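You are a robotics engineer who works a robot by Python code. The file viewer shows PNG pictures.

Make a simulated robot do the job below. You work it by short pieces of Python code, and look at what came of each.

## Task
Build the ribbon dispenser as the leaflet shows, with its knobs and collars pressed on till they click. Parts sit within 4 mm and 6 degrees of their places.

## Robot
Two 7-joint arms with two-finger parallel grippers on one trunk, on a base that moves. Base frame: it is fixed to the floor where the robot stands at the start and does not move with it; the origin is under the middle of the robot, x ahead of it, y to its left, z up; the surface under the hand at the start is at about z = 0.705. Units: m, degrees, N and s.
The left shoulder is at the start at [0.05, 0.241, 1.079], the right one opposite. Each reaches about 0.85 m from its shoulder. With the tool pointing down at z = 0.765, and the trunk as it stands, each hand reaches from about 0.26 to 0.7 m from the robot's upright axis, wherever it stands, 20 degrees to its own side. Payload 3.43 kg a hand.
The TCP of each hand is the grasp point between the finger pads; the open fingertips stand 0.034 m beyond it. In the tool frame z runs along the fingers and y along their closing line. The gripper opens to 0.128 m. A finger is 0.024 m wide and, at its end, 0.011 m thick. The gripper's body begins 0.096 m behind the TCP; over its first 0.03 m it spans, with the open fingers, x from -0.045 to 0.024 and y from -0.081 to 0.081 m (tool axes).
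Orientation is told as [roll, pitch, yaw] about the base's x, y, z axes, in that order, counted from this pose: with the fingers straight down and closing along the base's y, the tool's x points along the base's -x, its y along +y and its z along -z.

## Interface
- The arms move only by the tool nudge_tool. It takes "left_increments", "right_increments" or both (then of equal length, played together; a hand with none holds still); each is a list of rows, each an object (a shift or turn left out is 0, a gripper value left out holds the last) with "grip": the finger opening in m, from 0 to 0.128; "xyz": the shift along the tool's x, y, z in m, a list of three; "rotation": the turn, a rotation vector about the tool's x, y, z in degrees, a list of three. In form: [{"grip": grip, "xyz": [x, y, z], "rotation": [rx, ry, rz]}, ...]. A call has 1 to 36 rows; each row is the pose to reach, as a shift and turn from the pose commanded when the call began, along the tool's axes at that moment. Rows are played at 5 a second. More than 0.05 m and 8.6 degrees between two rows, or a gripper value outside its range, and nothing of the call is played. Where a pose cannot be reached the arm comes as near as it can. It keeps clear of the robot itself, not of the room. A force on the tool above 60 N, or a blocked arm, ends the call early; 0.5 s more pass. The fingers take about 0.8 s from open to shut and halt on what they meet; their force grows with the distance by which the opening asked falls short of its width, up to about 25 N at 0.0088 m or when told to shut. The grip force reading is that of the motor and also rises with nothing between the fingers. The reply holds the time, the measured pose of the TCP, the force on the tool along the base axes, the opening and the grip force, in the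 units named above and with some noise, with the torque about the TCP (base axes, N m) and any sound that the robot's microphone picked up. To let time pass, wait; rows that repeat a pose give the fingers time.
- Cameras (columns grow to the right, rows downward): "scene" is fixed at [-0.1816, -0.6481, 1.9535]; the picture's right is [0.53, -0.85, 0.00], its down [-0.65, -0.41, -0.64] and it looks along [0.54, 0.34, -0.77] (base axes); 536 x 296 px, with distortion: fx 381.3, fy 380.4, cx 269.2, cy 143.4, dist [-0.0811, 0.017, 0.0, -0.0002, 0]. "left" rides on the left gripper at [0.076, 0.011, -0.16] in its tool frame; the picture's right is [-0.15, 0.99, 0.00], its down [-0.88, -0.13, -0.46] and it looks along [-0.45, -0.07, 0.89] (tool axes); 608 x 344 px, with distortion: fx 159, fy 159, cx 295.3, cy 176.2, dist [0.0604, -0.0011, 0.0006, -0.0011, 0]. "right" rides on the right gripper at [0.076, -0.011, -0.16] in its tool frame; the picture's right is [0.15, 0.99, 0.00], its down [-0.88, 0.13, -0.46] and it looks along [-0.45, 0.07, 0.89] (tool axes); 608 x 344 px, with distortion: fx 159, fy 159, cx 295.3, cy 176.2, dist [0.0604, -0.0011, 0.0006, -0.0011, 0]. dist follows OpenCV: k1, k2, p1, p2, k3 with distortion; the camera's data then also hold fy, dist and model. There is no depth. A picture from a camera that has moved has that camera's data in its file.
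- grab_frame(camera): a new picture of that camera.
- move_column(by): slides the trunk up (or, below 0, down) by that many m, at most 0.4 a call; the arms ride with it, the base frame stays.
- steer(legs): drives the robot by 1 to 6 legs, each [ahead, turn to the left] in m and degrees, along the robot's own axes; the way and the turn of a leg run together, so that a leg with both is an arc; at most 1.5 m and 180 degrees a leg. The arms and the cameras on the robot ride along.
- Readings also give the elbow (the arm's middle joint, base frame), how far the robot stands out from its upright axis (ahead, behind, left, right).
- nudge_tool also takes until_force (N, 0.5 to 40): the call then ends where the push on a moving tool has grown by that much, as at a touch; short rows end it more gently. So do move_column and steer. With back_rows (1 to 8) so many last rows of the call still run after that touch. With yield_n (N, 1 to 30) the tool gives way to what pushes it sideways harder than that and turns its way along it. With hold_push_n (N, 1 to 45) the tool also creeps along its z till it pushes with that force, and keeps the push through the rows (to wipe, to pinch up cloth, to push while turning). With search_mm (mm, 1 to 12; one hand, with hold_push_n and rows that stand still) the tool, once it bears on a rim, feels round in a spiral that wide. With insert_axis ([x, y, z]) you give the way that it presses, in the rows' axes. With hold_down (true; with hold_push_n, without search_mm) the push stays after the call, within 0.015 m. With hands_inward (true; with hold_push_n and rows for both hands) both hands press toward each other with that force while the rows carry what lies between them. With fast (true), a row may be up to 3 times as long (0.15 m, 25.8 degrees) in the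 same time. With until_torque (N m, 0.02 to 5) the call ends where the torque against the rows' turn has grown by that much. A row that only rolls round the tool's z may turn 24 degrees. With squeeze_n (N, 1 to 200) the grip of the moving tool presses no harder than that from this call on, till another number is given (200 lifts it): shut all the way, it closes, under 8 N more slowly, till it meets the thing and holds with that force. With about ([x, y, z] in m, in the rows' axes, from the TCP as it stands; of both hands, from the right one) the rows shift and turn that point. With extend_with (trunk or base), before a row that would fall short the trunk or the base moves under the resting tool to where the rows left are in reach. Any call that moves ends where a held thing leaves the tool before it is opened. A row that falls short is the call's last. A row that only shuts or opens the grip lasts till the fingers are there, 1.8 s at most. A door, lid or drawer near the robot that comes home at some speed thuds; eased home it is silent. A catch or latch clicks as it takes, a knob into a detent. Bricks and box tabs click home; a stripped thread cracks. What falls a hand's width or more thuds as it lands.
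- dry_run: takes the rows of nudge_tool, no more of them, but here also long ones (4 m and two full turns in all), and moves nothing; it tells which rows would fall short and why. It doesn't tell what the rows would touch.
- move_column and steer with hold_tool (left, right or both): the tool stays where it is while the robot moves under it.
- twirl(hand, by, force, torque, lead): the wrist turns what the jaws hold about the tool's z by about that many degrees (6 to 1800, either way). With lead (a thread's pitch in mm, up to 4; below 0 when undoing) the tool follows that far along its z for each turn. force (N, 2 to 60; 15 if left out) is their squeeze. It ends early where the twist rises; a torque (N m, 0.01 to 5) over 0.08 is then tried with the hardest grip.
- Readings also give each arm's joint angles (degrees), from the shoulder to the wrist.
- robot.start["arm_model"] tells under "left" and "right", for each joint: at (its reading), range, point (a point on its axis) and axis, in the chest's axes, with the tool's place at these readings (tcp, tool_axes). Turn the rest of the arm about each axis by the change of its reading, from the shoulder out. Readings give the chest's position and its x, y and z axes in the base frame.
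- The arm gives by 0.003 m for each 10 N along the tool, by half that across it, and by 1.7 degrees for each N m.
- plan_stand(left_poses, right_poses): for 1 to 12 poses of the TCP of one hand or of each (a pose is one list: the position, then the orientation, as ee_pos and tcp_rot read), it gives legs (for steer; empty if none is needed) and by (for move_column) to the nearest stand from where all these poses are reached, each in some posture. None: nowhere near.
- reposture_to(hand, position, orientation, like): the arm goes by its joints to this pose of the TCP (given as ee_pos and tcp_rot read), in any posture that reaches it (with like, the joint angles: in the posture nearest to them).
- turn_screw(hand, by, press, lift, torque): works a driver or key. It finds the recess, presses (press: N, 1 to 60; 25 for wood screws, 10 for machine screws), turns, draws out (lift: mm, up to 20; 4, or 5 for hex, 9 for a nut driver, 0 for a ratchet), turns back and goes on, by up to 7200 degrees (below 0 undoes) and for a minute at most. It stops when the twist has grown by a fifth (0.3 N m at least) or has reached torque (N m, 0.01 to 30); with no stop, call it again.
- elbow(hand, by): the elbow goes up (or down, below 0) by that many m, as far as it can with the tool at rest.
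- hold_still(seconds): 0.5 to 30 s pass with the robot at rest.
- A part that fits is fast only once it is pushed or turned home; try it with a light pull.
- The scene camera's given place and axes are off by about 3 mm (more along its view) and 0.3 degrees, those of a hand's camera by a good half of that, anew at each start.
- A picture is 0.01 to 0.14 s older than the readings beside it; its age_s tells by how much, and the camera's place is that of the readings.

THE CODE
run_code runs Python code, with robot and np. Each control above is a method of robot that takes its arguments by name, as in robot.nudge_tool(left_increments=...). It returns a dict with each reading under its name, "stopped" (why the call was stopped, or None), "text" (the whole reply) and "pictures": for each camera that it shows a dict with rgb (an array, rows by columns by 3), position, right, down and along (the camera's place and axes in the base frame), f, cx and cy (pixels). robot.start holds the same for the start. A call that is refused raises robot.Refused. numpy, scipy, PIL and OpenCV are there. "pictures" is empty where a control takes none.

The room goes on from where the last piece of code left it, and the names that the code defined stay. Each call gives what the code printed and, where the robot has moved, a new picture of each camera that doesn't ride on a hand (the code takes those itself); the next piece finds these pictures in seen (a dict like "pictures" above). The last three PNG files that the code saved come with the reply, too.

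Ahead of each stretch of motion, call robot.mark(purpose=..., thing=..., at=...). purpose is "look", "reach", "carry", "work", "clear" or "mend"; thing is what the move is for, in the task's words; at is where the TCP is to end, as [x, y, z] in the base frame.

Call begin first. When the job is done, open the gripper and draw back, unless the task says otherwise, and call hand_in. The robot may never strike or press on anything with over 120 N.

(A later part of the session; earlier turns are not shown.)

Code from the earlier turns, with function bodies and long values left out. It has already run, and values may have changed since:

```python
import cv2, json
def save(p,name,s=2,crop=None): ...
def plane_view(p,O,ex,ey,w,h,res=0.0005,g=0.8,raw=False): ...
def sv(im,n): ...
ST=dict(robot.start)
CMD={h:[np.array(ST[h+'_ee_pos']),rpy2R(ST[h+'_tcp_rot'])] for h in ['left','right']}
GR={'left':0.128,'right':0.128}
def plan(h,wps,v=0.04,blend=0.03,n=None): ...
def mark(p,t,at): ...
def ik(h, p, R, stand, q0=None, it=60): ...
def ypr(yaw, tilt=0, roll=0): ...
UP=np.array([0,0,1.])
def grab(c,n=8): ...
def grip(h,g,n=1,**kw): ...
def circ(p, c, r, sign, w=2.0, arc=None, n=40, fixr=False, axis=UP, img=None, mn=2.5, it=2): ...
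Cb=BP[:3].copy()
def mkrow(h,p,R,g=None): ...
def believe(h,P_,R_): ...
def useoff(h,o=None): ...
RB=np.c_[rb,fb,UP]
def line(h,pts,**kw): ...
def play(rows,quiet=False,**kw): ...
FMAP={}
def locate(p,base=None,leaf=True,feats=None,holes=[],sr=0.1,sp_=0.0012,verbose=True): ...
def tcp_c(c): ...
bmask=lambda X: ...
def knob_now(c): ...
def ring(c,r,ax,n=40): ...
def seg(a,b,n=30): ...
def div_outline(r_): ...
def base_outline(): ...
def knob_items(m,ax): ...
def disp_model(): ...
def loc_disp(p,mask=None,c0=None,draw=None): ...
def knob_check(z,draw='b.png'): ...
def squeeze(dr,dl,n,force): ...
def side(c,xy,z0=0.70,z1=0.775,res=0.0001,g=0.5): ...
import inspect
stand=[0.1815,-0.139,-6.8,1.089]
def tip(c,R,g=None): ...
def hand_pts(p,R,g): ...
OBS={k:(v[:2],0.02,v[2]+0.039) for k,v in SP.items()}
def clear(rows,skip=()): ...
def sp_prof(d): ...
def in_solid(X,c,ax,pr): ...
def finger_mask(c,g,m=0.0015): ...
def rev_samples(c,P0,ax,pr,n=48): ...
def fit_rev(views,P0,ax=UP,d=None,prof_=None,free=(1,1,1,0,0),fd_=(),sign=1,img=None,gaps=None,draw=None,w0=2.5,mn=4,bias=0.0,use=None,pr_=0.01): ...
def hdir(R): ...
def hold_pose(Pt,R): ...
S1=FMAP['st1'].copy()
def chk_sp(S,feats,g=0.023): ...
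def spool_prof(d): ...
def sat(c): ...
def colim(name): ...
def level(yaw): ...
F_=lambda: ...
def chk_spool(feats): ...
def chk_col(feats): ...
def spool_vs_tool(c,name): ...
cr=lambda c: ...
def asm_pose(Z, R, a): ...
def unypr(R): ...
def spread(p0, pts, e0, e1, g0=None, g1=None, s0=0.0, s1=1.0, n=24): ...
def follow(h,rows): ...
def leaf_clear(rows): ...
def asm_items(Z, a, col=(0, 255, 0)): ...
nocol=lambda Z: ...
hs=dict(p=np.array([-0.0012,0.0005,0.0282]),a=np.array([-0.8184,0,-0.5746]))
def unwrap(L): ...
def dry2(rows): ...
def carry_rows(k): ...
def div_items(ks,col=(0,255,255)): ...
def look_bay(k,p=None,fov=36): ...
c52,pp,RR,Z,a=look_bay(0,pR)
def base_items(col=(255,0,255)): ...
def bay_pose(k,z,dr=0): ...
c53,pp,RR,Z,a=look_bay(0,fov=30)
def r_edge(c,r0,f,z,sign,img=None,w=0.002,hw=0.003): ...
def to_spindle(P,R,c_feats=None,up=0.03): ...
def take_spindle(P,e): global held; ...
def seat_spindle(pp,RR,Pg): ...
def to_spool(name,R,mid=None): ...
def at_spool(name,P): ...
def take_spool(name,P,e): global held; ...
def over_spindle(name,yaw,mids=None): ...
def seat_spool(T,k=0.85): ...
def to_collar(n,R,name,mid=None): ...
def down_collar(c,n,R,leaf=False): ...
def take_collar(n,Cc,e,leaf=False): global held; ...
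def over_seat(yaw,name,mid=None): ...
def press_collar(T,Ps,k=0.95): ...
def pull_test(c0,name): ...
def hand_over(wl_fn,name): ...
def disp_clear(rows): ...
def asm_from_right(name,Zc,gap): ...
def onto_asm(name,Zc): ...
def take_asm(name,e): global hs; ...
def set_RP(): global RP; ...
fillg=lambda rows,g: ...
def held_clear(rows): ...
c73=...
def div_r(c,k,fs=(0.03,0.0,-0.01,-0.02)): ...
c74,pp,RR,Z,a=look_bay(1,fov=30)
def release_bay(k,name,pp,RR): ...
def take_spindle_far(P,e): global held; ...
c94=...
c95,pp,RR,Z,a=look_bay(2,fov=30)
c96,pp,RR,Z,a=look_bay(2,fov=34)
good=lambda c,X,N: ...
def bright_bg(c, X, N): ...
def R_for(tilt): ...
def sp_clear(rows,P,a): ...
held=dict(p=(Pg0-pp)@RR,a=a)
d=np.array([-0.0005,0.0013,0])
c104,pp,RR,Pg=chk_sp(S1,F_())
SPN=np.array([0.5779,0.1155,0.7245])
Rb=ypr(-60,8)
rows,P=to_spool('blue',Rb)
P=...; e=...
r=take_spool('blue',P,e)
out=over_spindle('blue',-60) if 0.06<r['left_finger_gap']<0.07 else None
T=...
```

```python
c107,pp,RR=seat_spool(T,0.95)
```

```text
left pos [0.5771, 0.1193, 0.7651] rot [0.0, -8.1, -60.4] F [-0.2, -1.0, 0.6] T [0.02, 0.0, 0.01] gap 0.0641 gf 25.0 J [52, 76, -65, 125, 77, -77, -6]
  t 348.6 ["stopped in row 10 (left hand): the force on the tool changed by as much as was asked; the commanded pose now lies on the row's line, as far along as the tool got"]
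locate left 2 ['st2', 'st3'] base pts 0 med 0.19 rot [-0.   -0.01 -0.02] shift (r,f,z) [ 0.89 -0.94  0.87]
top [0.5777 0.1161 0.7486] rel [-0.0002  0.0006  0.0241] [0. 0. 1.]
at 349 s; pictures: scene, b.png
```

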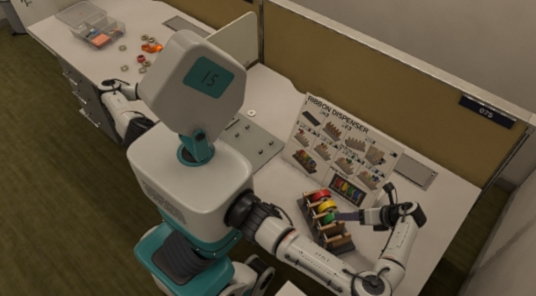

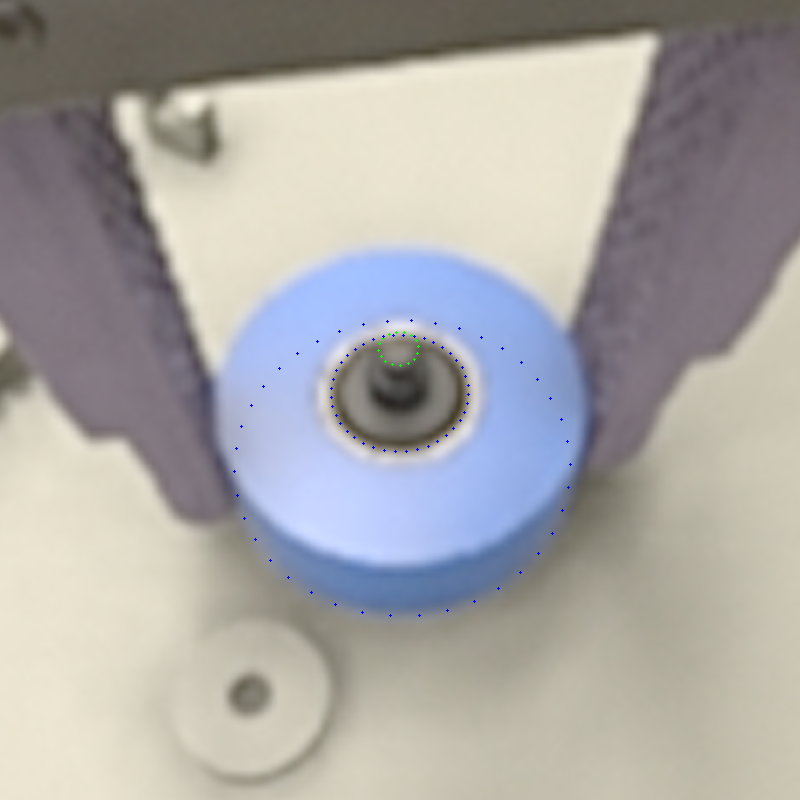

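```python
believe('left',pp,RR);OBS['st']=(S1[:2],0.034,0.751);OBS['stp']=(S1[:2],0.006,0.762)
SPN[:2]=[0.5778,0.1157]
Rc3=ypr(-38,0)
rows=to_collar('col3',Rc3,'blue')
if dry2(rows) and leaf_clear(rows['left'])>20:
    mark('reach','collar',rows['left'][-1][0]);r=play(rows);print(ST['left_elbow'])
    p=grab('left');c108=locate(p,leaf=False,feats=F_());pp,RR=tcp_c(c108)
    save(p['rgb'][::-1,::-1].copy(),'l.png',2.5)
    print(pp-CMD['left'][0])
    print(circ(c108,FMAP['col3'],0.0055,1),circ(c108,FMAP['col3'],0.0201,-1))
```

```text
left pos [0.577, 0.1193, 0.7651] rot [0.0, -8.1, -60.4] F [0.8, 0.5, -0.5] T [0.02, -0.03, -0.04] gap 0.0803 gf 0.0 J [52, 76, -65, 125, 77, -77, -6]
  t 349.2 []
{'stp': 16, 'st': 18, 'z': 31} 161 9
every row is in reach
left pos [0.813, 0.0719, 0.7711] rot [-0.1, -0.2, -38.2] F [-0.2, -0.4, -0.4] T [-0.04, 0.02, -0.02] gap 0.0616 gf 0.1 J [72, 30, -67, 56, 70, -92, -9]
  t 352.0 []
[0.5415, 0.2046, 1.0024]
locate left 1 ['col3'] base pts 0 med 0.05 rot [-0.02  0.    0.  ] shift (r,f,z) [0.08 0.78 0.31]
[-0.0041 -0.0016  0.005 ]
(array([0.8158, 0.074 , 0.7129]), np.float64(0.005658157834888596), np.float64(0.024959668768015607), np.float64(1.0)) (array([0.8159, 0.0739, 0.7129]), np.float64(0.019784349664581386), np.float64(0.008267498227169393), np.float64(1.0))
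at 352 s; pictures: scene, l.png
```

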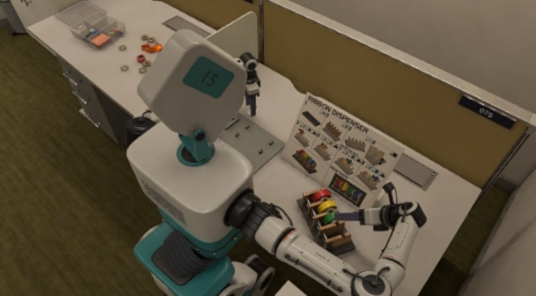

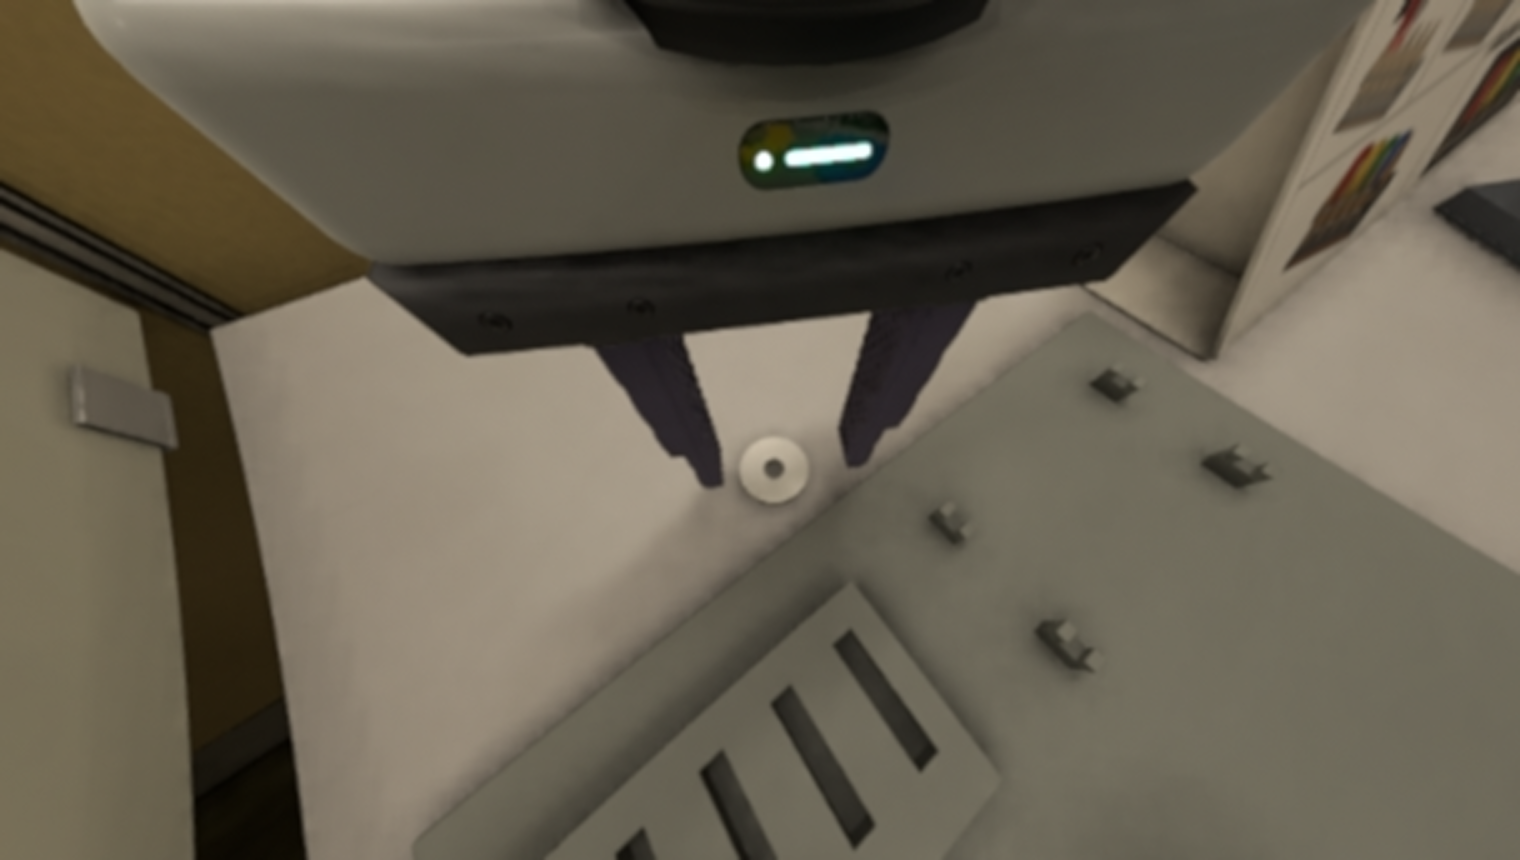

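```python
c109,Cc,e=down_collar(c108,'col3',Rc3,False)
```

```text
left pos [0.8168, 0.0725, 0.7432] rot [0.0, 0.3, -38.2] F [-0.3, -0.7, -0.1] T [0.04, 0.01, 0.01] gap 0.0518 gf 0.1 J [70, 28, -68, 51, 68, -89, -12]
  t 353.5 []
locate left 1 ['col3'] base pts 0 med 0.1 rot [-0.01 -0.02 -0.  ] shift (r,f,z) [0.92 0.24 0.15]
(array([0.8159, 0.074 , 0.7129]), np.float64(0.005702915971540038), np.float64(0.017866163258147588), np.float64(1.0)) collar in tool [ 0.2  0.1 30.2] [-0.0031  0.0025 -1.    ]
at 353 s; pictures: scene, a.png
```

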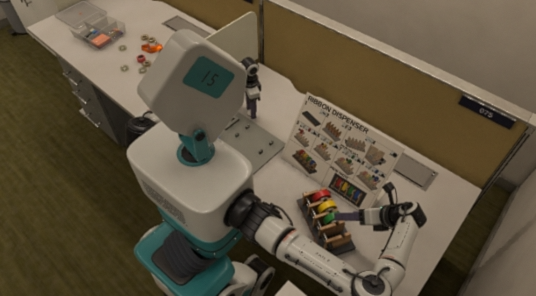

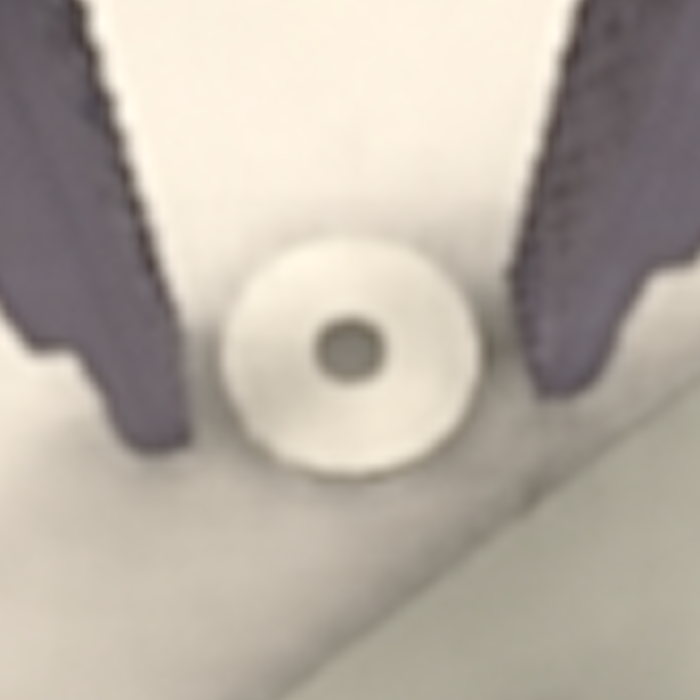

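```python
r=take_collar('col3',Cc,e,False)
if 0.037<r['left_finger_gap']<0.041:
    out=over_seat(-50,'blue')
    if out: c110,T,Ps=out
```

```text
left pos [0.8179, 0.0747, 0.7415] rot [0.0, 0.3, -38.2] F [0.3, 0.0, -0.6] T [0.0, 0.01, 0.01] gap 0.0389 gf 25.2 J [70, 28, -67, 51, 68, -89, -12]
  t 354.4 []
locate left 1 ['col3'] base pts 0 med 0.08 rot [-0.   -0.02 -0.  ] shift (r,f,z) [ 1.45 -0.06  0.07]
(array([0.8159, 0.074 , 0.7129]), np.float64(0.005687414608098644), np.float64(0.008555308684173035), np.float64(1.0)) collar in tool [ 0.9 -0.4 27.7]
{'stp': 32, 'st': 28, 'z': 24} [-50.  28.   0.]
every row is in reach
left pos [0.5738, 0.1157, 0.8051] rot [0.1, 0.0, -50.7] F [-0.3, -0.3, 0.8] T [0.0, 0.0, -0.02] gap 0.0389 gf 24.8 J [60, 69, -63, 125, 80, -94, 9]
  t 356.6 []
locate left 3 ['st2', 'st3', 'st4'] base pts 0 med 0.13 rot [-0.01  0.   -0.03] shift (r,f,z) [ 0.18  0.01 -0.11]
(array([0.573 , 0.1154, 0.7783]), np.float64(0.005475378677413926), np.float64(0.009110624663397324), np.float64(1.0)) [ 0.7 -0.5 27.7] [-0.0035  0.0025  1.    ] off [-0.0048 -0.0003  0.0538]
fit [0.578  0.1158 0.7488] ax [0. 0. 1.] d  n [47] med 0.3 sd [0.13 0.14]
at 357 s; pictures: scene, b.png
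```

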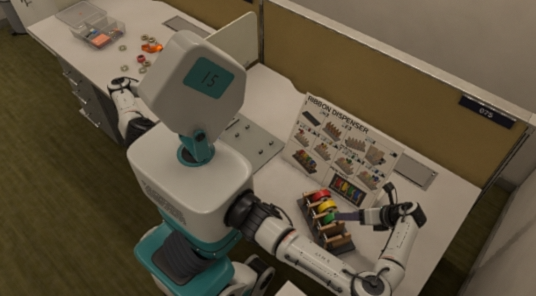

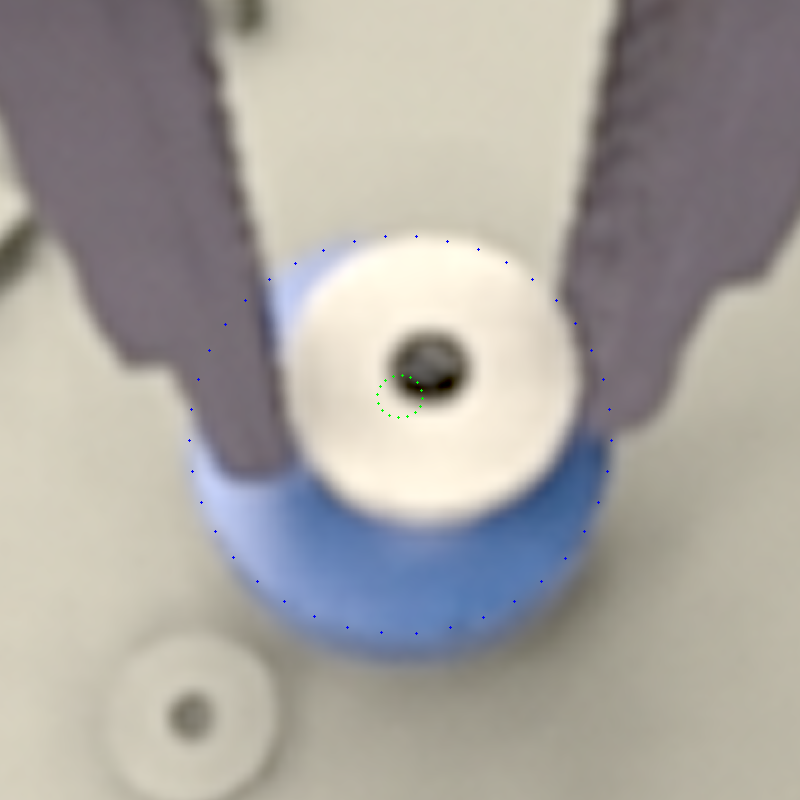

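```python
pp,RR=CMD['left'];u=T-c110['position'];u/=(u@RR[:,2]);T=T+u*0.001;held['p']=(T-pp)@RR;print(held['p'])
d=((SPN+Ps)/2-T)*[1,1,0];H=T[2]-0.7665
r=line('left',[pp+d*0.8-UP*0.003,pp+d-UP*(H-0.003),pp+d-UP*H],until_force=4)
c111,pp,RR=chk_col(F_());believe('left',pp,RR);T=pp+RR@held['p']
Ps,_,_=fit_rev([c111],SPN+UP*0.0243,UP,d=[0.0326,0.0235],prof_=spool_prof,free=(1,1,0,0,0),sign=-1,img=colim('blue'),gaps=[0.0385],use=lambda c,X,N:N@(c['position']-SPN)>0)
```

```text
[ 0.0003 -0.0005  0.0287]
left pos [0.58, 0.1155, 0.7946] rot [0.0, 0.1, -50.5] F [0.4, -0.2, -1.2] T [-0.02, 0.02, -0.03] gap 0.0389 gf 24.9 J [58, 68, -64, 123, 79, -93, 8]
  t 357.6 []
locate left 3 ['st2', 'st3', 'st4'] base pts 0 med 0.19 rot [-0.01 -0.01 -0.05] shift (r,f,z) [ 1.16 -0.29  0.16]
top [0.5793 0.1157 0.7659] rel [ 0.0015 -0.      0.0414] [-0.001  0.003  1.   ]
rim (array([0.5792, 0.1161, 0.7659]), np.float64(0.020449905472108613), np.float64(0.1142518335876536), np.float64(0.975)) [ 0.8 -0.4 28.7]
fit [0.5778 0.1156 0.7488] ax [0. 0. 1.] d  n [44] med 0.21 sd [0.11 0.13]
at 358 s; pictures: scene, b.png
```

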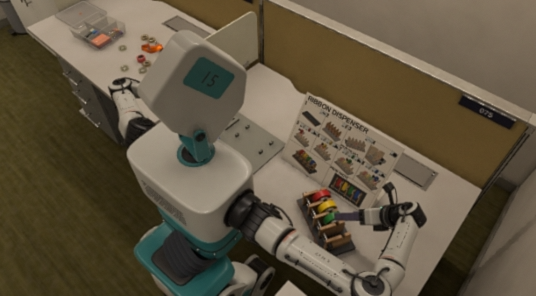

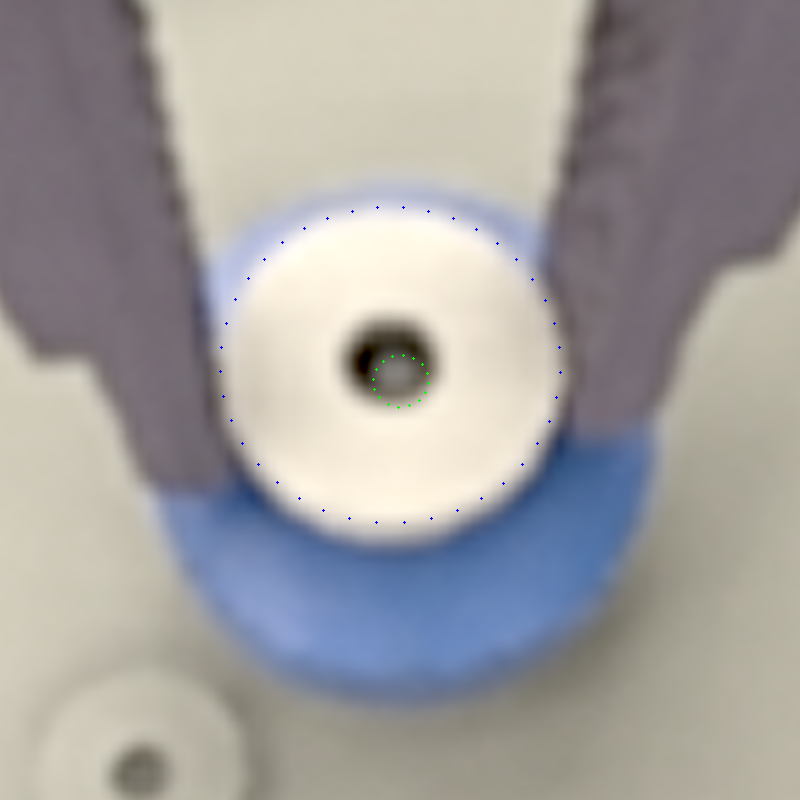

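```python
d=np.array([-0.0012,-0.0001,0]);H=T[2]-0.7574
mark('work','collar',pp+d-UP*H)
r=line('left',[pp+d-UP*z for z in (0.0005,H-0.006,H-0.004,H-0.002,H,H+0.002,H+0.004,H+0.006)],until_force=14)
c112,pp,RR=chk_col(F_())
```

```text
left pos [0.5789, 0.1154, 0.7846] rot [0.1, 0.0, -50.5] F [-0.8, 1.3, 10.7] T [0.02, 0.08, -0.01] gap 0.0389 gf 25.1 J [57, 68, -65, 123, 77, -92, 8]
  t 359.4 ['heard: snap']
locate left 3 ['st2', 'st3', 'st4'] base pts 0 med 0.2 rot [ 0.    0.01 -0.04] shift (r,f,z) [-0.13 -0.33 -0.28]
top [0.5772 0.1154 0.7569] rel [-0.0006 -0.0003  0.0324] [-0.003  0.002  1.   ]
rim (array([0.5771, 0.1157, 0.7569]), np.float64(0.020249062703317056), np.float64(0.09670344192670607), np.float64(0.975)) [ 0.6 -0.5 28.7]
at 359 s; pictures: scene, b.png
```

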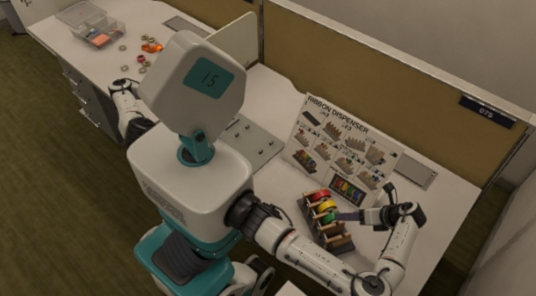

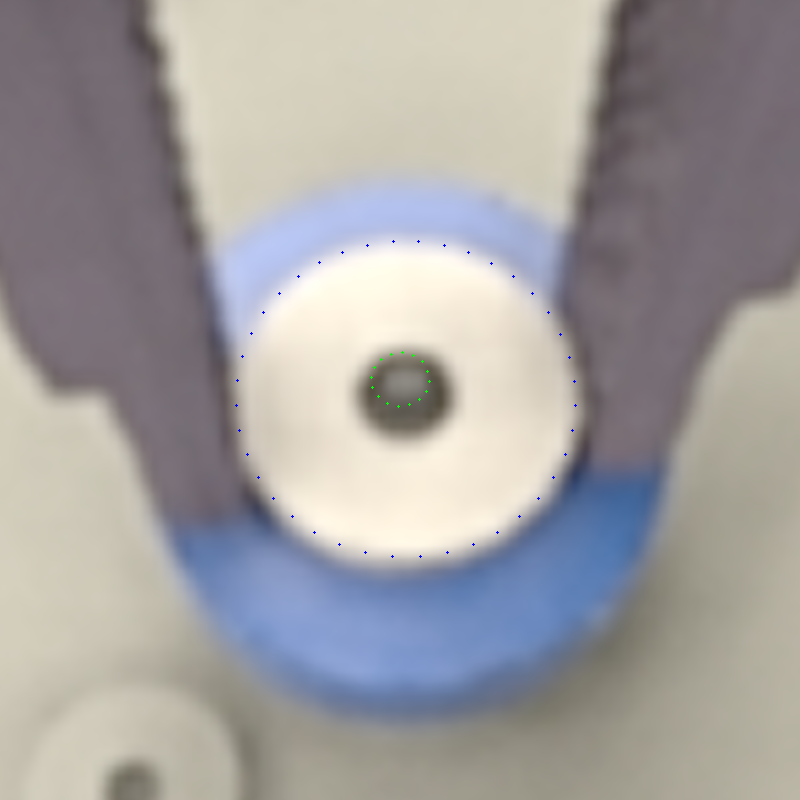

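```python
exec(inspect.getsource(pull_test).replace("[pp+UP*0.002,pp+UP*0.0042]","[pp+UP*0.004,pp+UP*0.0068]"),globals())
c113=pull_test(c112,'blue')
def arm_clear(rows,q=None):
    q=np.array(ST['right_joint angles'] if q is None else q);m=9;em=0;Q=[]
    for p_,R,g in rows:
        q,e,pts=ik('right',p_,R,stand,q,30);em=max(em,e);Q.append(q)
        X=np.r_[seg(pts[1],pts[3],10),seg(pts[3],pts[5],10)];Y=(X-Cb)@RB
        m=min(m,np.linalg.norm(np.maximum(np.c_[abs(Y[:,0])-0.105,abs(Y[:,1])-0.05,Y[:,2]-0.087],0),axis=1).min())
    return round(m*1000),round(em*1000,1),q.round().astype(int).tolist(),pts[3].round(3),np.array(Q)[:,3].max().round()
p0,R0=CMD['right'];Z0=np.array([0.5778,0.1155,0.7370])
for yawp in (70,78):
  Rq=ypr(yawp,55);pgq,_=asm_pose(Z0,Rq,UP);preq=pgq-Rq[:,2]*0.045
  for s0,s1,zz in [(0,0.93,0),(0,0.6,0),(0.35,0.93,0),(0,0.93,0.05),(0.35,0.93,0.05)]:
    wr=spread(p0,[p0+UP*0.02+[0.02,0.03,0],[0.585,-0.28,0.895+zz],[0.565,-0.05,0.85+zz/2],preq],unypr(R0),[yawp,55,0],GR['right'],0.088,s0,s1)
    rw=plan('right',wr,0.047,0.04)+[(pgq,Rq,0.08)];print(yawp,s0,s1,zz,len(rw),arm_clear(rw))
```

```text
left pos [0.5781, 0.1155, 0.7869] rot [0.0, 0.0, -50.5] F [0.6, -1.0, -1.3] T [-0.01, -0.04, 0.0] gap 0.0389 gf 24.9 J [57, 69, -64, 123, 78, -92, 8]
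  t 360.1 []
locate left 3 ['st2', 'st3', 'st4'] base pts 0 med 0.38 rot [ 0.02  0.04 -0.04] shift (r,f,z) [-0.82 -0.9   1.03]
top [0.577  0.1159 0.7594] rel [-0.0008  0.0002  0.0349] [-0.003  0.004  1.   ]
rim (array([0.5769, 0.1161, 0.7594]), np.float64(0.02021276012719908), np.float64(0.08581936683309581), np.float64(0.975)) [ 0.6 -0.5 28.7]
fit [0.5771 0.1154 0.7489] ax [0. 0. 1.] d  n [47] med 0.2 sd [0.09 0.1 ]
fit [0.5768 0.1158 0.7514] ax [0. 0. 1.] d  n [47] med 0.21 sd [0.1  0.11]
[ 0.38 -0.67 36.7 ] [ 0.37 -0.74 36.7 ]
70 0 0.93 0 30 (79, np.float64(0.1), [48, -2, -85, 88, -145, 39, -164], array([ 0.436, -0.381,  0.884]), np.float64(122.0))
70 0 0.6 0 34 (135, np.float64(7.7), [64, -3, -102, 88, -148, 30, -140], array([ 0.481, -0.381,  0.952]), np.float64(126.0))
70 0.35 0.93 0 35 (97, np.float64(0.1), [53, -2, -90, 88, -145, 36, -158], array([ 0.451, -0.383,  0.903]), np.float64(120.0))
70 0 0.93 0.05 30 (82, np.float64(0.1), [49, -2, -86, 88, -145, 39, -163], array([ 0.439, -0.381,  0.888]), np.float64(123.0))
70 0.35 0.93 0.05 35 (99, np.float64(0.1), [54, -2, -91, 88, -145, 36, -157], array([ 0.453, -0.384,  0.905]), np.float64(121.0))
78 0 0.93 0 30 (89, np.float64(0.2), [62, -2, -97, 83, -126, 27, -170], array([ 0.476, -0.386,  0.942]), np.float64(118.0))
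78 0 0.6 0 35 (120, np.float64(61.1), [84, -10, -122, 83, -159, 10, -109], array([ 0.508, -0.351,  1.045]), np.float64(126.0))
78 0.35 0.93 0 35 (102, np.float64(0.3), [62, -2, -97, 83, -126, 27, -170], array([ 0.476, -0.386,  0.942]), np.float64(117.0))
78 0 0.93 0.05 30 (97, np.float64(0.3), [62, -2, -97, 83, -126, 27, -170], array([ 0.476, -0.386,  0.942]), np.float64(119.0))
78 0.35 0.93 0.05 35 (108, np.float64(0.2), [62, -2, -97, 83, -126, 27, -170], array([ 0.476, -0.386,  0.942]), np.float64(118.0))
at 360 s; pictures: scene, b.png
```

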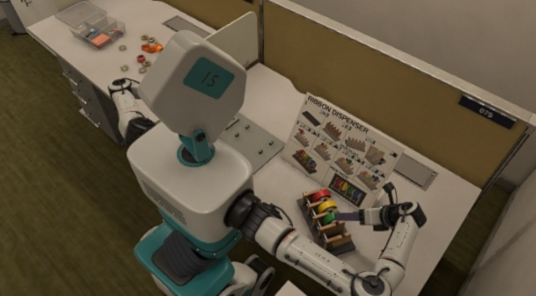

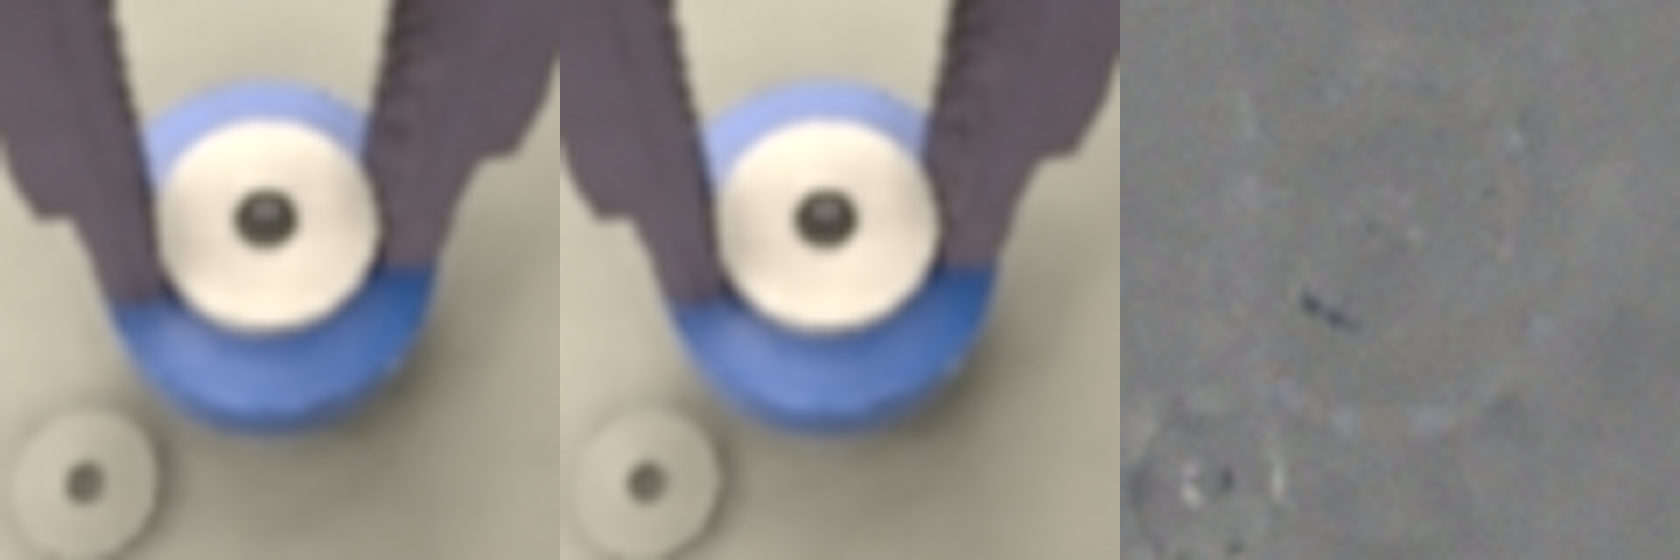

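```python
pp,RR=CMD['left']
mark('work','collar',pp-UP*0.003);r=line('left',[pp-UP*0.0025],quiet=True)
mark('clear','collar',pp+UP*0.04);r=grip('left',0.054)
useoff('left');useoff('right');pp,RR=CMD['left'];p0,R0=CMD['right']
Rp=ypr(70,55);pg,_=asm_pose(Z0,Rp,UP);pre=pg-Rp[:,2]*0.045
wl=[(pp+UP*0.05,RR,0.054),([0.56,0.27,0.87],ypr(-35,5),0.06)]
for s1 in (0.7,0.75,0.8):
    wr=spread(p0,[p0+UP*0.02+[0.02,0.03,0],[0.585,-0.28,0.895],[0.565,-0.05,0.85],pre],unypr(R0),[70,55,0],GR['right'],0.088,0.0,s1)
    R_=plan('right',wr,0.047,0.04);L_=plan('left',wl,0.03,0.04);L_=L_+[L_[-1]]*(len(R_)-len(L_));rows={'left':L_,'right':R_}
    ac=arm_clear(R_+[(pg,Rp,0.08)]);print(s1,len(R_),ac,clear(L_[3:]),clear(R_),leaf_clear(R_),disp_clear(R_))
    ok=dry2(rows)
    if ok and ac[1]<1: break
```

```text
left pos [0.5785, 0.1165, 0.7841] rot [0.0, 0.0, -50.5] F [1.2, 0.2, 0.5] T [-0.01, 0.01, -0.01] gap 0.0536 gf 0.0 J [57, 69, -65, 123, 77, -92, 8]
  t 361.6 []
0.7 32 (92, np.float64(0.2), [52, -2, -89, 88, -145, 37, -160], array([ 0.447, -0.383,  0.898]), np.float64(124.0)) {'stp': 48, 'st': 56} {'stp': 45, 'st': 22, 'z': 49} 93 22
every row is in reach
at 362 s; pictures: scene
```

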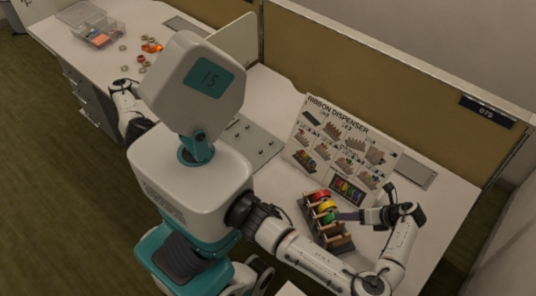

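```python
best=None
for yawp in (70,73):
  Rq=ypr(yawp,55);pgq,_=asm_pose(Z0,Rq,UP);preq=pgq-Rq[:,2]*0.045
  for s1 in (0.6,0.63,0.66):
    for zz in (0,0.04):
      wr=spread(p0,[p0+UP*0.02+[0.02,0.03,0],[0.585,-0.28,0.895+zz],[0.565,-0.05,0.85+zz/2],preq],unypr(R0),[yawp,55,0],GR['right'],0.088,0.0,s1)
      R_=plan('right',wr,0.047,0.04);ac=arm_clear(R_+[(pgq,Rq,0.08)])
      d=robot.dry_run(right_increments=unwrap([mkrow('right',p,R) for p,R,g in R_]))['text'] if len(R_)<=36 else 'long'
      print(yawp,s1,zz,len(R_),ac,d[:70])
      if 'every row' in d and ac[1]<1 and (best is None or ac[0]>best[0]): best=(ac[0],yawp,R_,Rq,preq)
print(best[:2])
```

```text
70 0.6 0 33 (135, np.float64(8.2), [64, -3, -102, 88, -148, 30, -140], array([ 0.481, -0.381,  0.952]), np.float64(126.0)) right hand would fall short: row 24, 25, 26, 27 (row 24: joint 7 at it
70 0.6 0.04 34 (144, np.float64(6.6), [67, -4, -105, 88, -150, 28, -135], array([ 0.487, -0.378,  0.964]), np.float64(127.0)) right hand would fall short: row 25, 26, 27 (row 25: joint 7 at its en
70 0.63 0 33 (134, np.float64(1.7), [64, -3, -102, 88, -148, 30, -140], array([ 0.48 , -0.381,  0.95 ]), np.float64(125.0)) every row is in reach
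70 0.63 0.04 33 (133, np.float64(0.4), [64, -3, -101, 88, -148, 30, -141], array([ 0.479, -0.381,  0.948]), np.float64(126.0)) every row is in reach
70 0.66 0 32 (110, np.float64(0.2), [57, -2, -94, 88, -146, 34, -152], array([ 0.463, -0.384,  0.919]), np.float64(124.0)) every row is in reach
70 0.66 0.04 33 (105, np.float64(0.2), [55, -2, -93, 88, -145, 35, -154], array([ 0.459, -0.384,  0.913]), np.float64(125.0)) every row is in reach
73 0.6 0 34 (145, np.float64(16.3), [68, -3, -105, 86, -143, 25, -143], array([ 0.488, -0.38 ,  0.967]), np.float64(126.0)) right hand would fall short: row 24, 25, 26, 27, 28, 29 (row 24: joint
73 0.6 0.04 34 (154, np.float64(15.0), [70, -4, -108, 86, -145, 24, -138], array([ 0.493, -0.377,  0.979]), np.float64(128.0)) right hand would fall short: row 25, 26, 27, 28 (row 25: joint 7 at it
73 0.63 0 33 (138, np.float64(9.8), [66, -3, -103, 86, -142, 27, -147], array([ 0.484, -0.382,  0.958]), np.float64(125.0)) right hand would fall short: row 24, 25, 26, 27 (row 24: joint 7 at it
73 0.63 0.04 33 (148, np.float64(8.5), [69, -4, -106, 86, -143, 25, -141], array([ 0.49 , -0.379,  0.971]), np.float64(126.0)) right hand would fall short: row 25, 26, 27 (row 25: joint 7 at its en
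73 0.66 0 33 (142, np.float64(4.1), [67, -3, -104, 86, -142, 26, -144], array([ 0.486, -0.381,  0.963]), np.float64(123.0)) right hand would fall short: row 25, 26 (row 25: joint 7 at its end (1
73 0.66 0.04 33 (143, np.float64(1.9), [68, -4, -105, 86, -143, 25, -141], array([ 0.489, -0.379,  0.97 ]), np.float64(124.0)) every row is in reach
(133, 70)
at 362 s; pictures: scene
```

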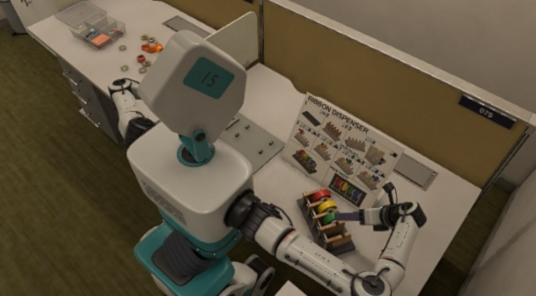

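```python
R_=best[2];L_=plan('left',wl,0.03,0.04);L_=L_+[L_[-1]]*(len(R_)-len(L_));rows={'left':L_,'right':R_}
dc=disp_clear(R_);print(dc,leaf_clear(R_),clear(R_))
if dry2(rows) and dc>12:
    mark('reach','blue spool',pre);r=play(rows);print(ST['right_elbow'],ST['left_elbow'])
    c114,Zc,e=asm_from_right('blue',Z0,0.088)
```

```text
22 107 {'stp': 45, 'st': 22, 'z': 49}
every row is in reach
left pos [0.557, 0.2691, 0.8753] rot [0.1, -5.4, -35.1] F [0.0, 0.1, 0.8] T [-0.01, 0.0, -0.01] gap 0.0595 gf 0.1 J [59, 101, -58, 121, 97, -83, -7]
right pos [0.5568, 0.0627, 0.7798] rot [0.5, -55.1, 69.8] F [0.1, -1.4, -0.9] T [0.02, 0.0, -0.01] gap 0.0883 gf 0.1 J [61, 4, -94, 99, -145, 38, -148]
  t 369.0 []
[0.4701, -0.4193, 0.9321] [0.2662, 0.4007, 1.1149]
locate right 0 [] base pts 0 med 0.0 rot [0. 0. 0.] shift (r,f,z) [0. 0. 0.]
fit [0.5781 0.1161 0.748 ] ax [0. 0. 1.] d  n [64] med 0.1 sd [0.13 0.38 0.17]
in tool [ 3.3 -2.5 72.5]
at 369 s; pictures: scene, b.png
```

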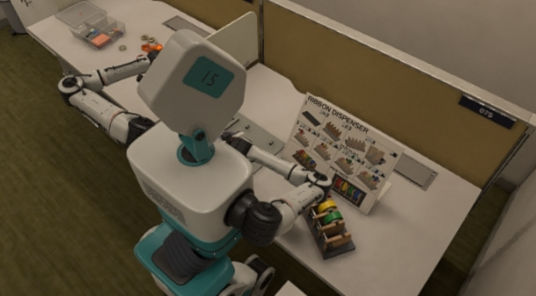

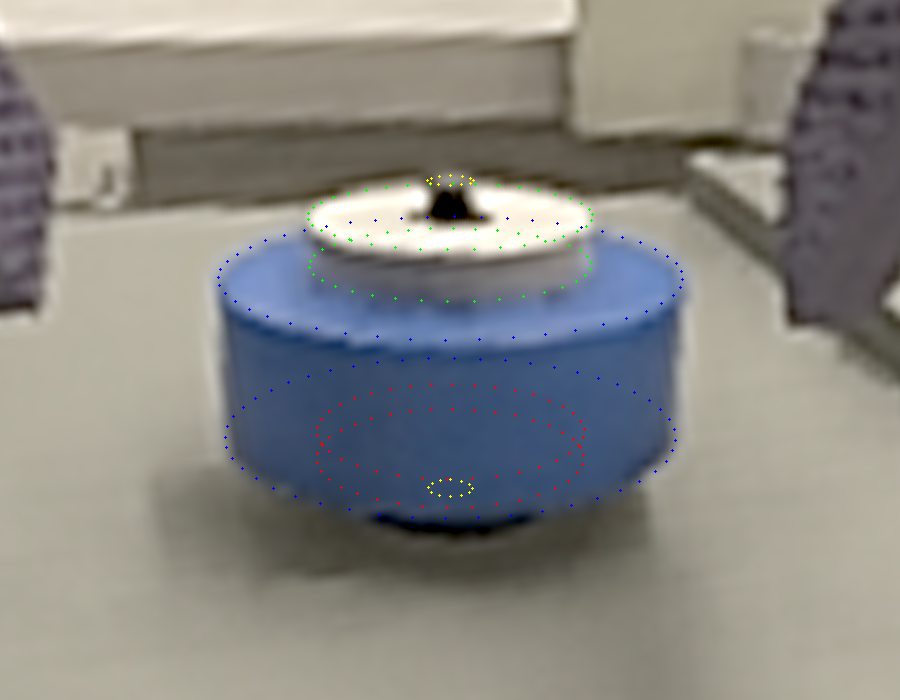

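```python
c115,Zc,e=onto_asm('blue',Zc)
```

```text
right pos [0.5706, 0.0935, 0.7496] rot [-0.5, -55.0, 70.6] F [-0.5, 0.1, -0.5] T [0.03, -0.01, 0.02] gap 0.0804 gf 0.0 J [59, -2, -96, 88, -146, 34, -150]
  t 370.2 []
[0.4684, -0.3856, 0.9197] want [-0.4  0.  27.6]
locate right 0 [] base pts 0 med 0.0 rot [0. 0. 0.] shift (r,f,z) [0. 0. 0.]
fit [0.5788 0.1153 0.7486] ax [0. 0. 1.] d  n [63] med 0.1 sd [0.11 0.3  0.11]
in tool [-2.7  0.8 27.9]
at 370 s; pictures: scene, b.png
```

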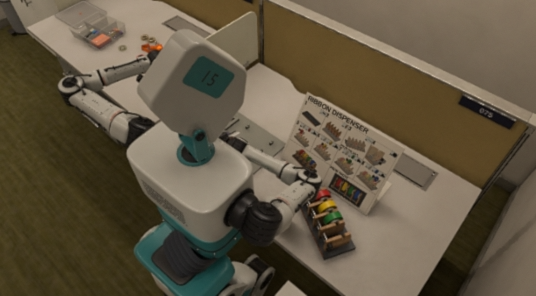

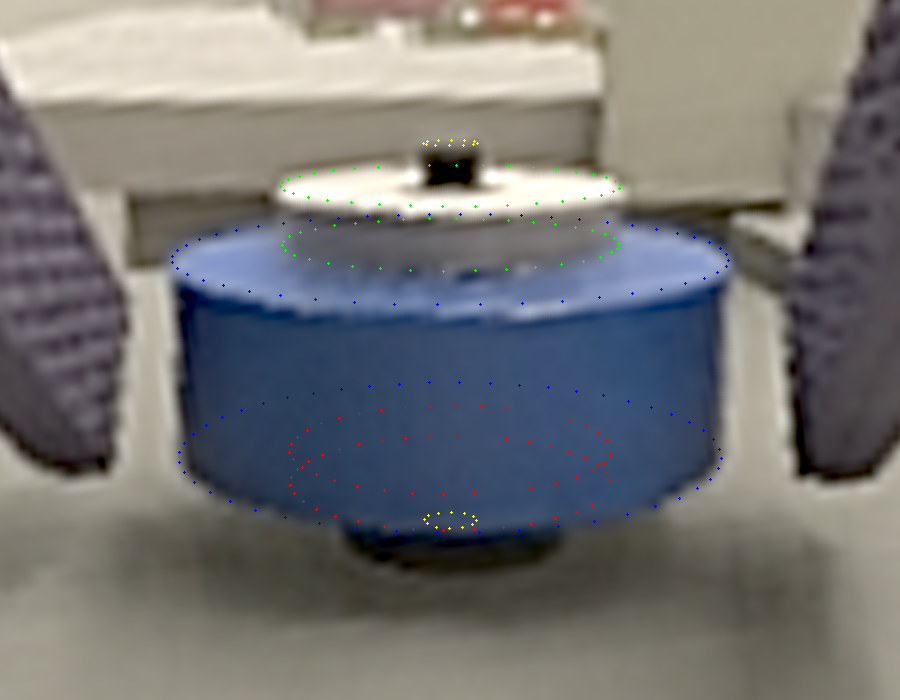

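```python
r,c116=take_asm('blue',np.array([-0.0022,0.0008,0.0281]))
hs['p']=hs['p']-hs['a']*0.001
set_RP();useoff('right')
rows=carry_rows(3);rr=fillg(rows['right'],0.065);print(len(rr),leaf_clear(rr),held_clear(rr),arm_clear(rr),[(((x[0]+x[1]@hs['p'])-Cb)@RB*1000).round() for x in rr[-4:]]);ok=dry2(rows)
print(arm_clear(rr+[(*bay_pose(3,0.0535),0.065)]))
```

```text
right pos [0.5706, 0.0932, 0.7522] rot [-0.5, -55.0, 70.6] F [0.2, 0.5, -0.1] T [0.01, 0.01, 0.0] gap 0.064 gf 25.3 J [59, -2, -96, 88, -146, 34, -150]
  t 371.5 []
fit [0.577  0.1155 0.7485] ax [0. 0. 1.] d  n [26] med 0.1 sd [0.29 0.55 0.19]
in tool [-1.8  0.9 28.7] [-0.8202 -0.0041 -0.5721]
31 115 27 (117, np.float64(0.2), [40, 101, -58, 106, -42, 71, -58], array([ 0.146, -0.687,  1.129]), np.float64(121.0)) [array([ 26.,   4., 148.]), array([ 52.,  10., 148.]), array([ 69.,  13., 131.]), array([ 70.,  13., 113.])]
every row is in reach
(117, np.float64(0.2), [37, 97, -63, 103, -44, 65, -64], array([ 0.162, -0.692,  1.109]), np.float64(121.0))
at 372 s; pictures: scene, a.png
```

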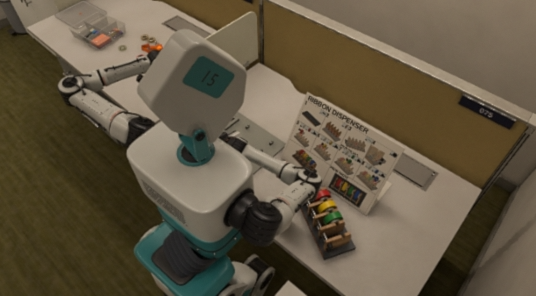

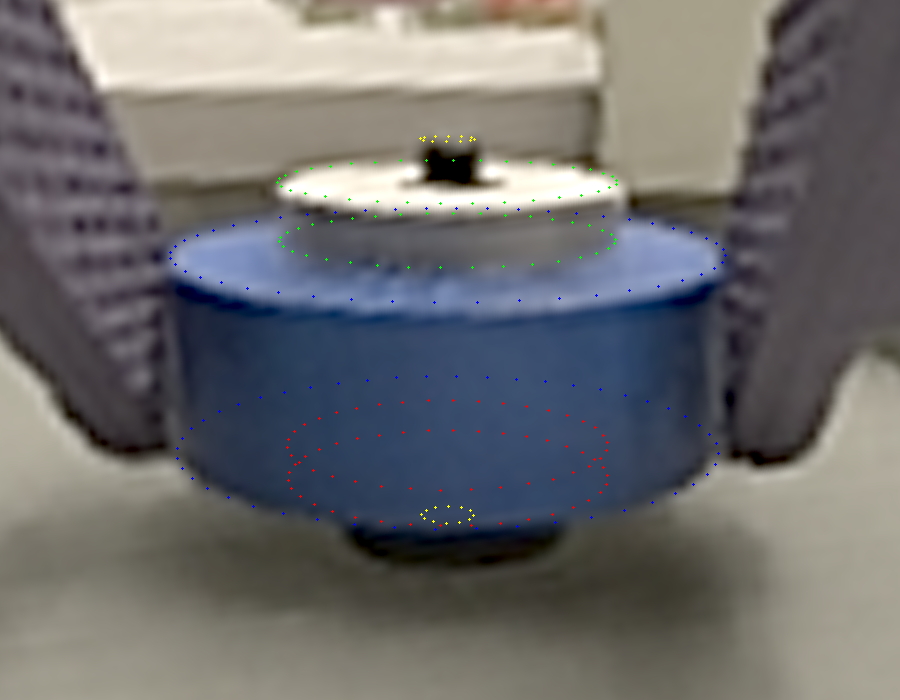

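```python
if ok and 0.06<r['right_finger_gap']<0.068:
    mark('carry','blue spool',bay_pose(3,0.0535)[0]);r=play(rows);print(ST['right_elbow'])
    c117,pp,RR,Z,a=look_bay(3);div_r(c117,4)
    # the collar as the hand camera sees it, for all four spools
    def inhand(c):
        p_,R_=tcp_c(c);O=p_+R_@[-0.001,0.001,0.0283];a_=R_@[-0.819,0,-0.574];y_=R_[:,1]
        im=plane_view(c,O-a_*0.02+y_*0.025,a_,-y_,0.055,0.05,0.00012,0.6).copy()
        for t in (0.0,0.02): cv2.line(im,(int((t+0.02)/0.00012),0),(int((t+0.02)/0.00012),im.shape[0]),(0,255,255),1)
        return im
    sv(np.vstack([np.hstack([inhand(c) for c in (c52,c73,c94,c117)]),np.hstack([inhand(c) for c in (c53,c74,c95,c96)])]),'a.png')
```

```text
right pos [0.4508, -0.5492, 0.8565] rot [-29.9, 31.4, -144.8] F [-0.4, 0.9, -0.4] T [0.0, 0.01, -0.02] gap 0.064 gf 26.1 J [39, 102, -56, 106, -41, 72, -58]
  t 378.2 []
[0.1452, -0.6854, 1.1229]
locate right 62 [] base pts 0 med 0.31 rot [0.05 0.01 0.04] shift (r,f,z) [-0.8  -1.82 -1.92]
Z [ 67.5  10.9 110.4] a [ 1.      0.0007 -0.0045]
div 4 L [ 0.2  0.2 -0.2 -0.1] R [-1.8  3.5  3.3  1.1]
at 378 s; pictures: scene, b.png, a.png
```

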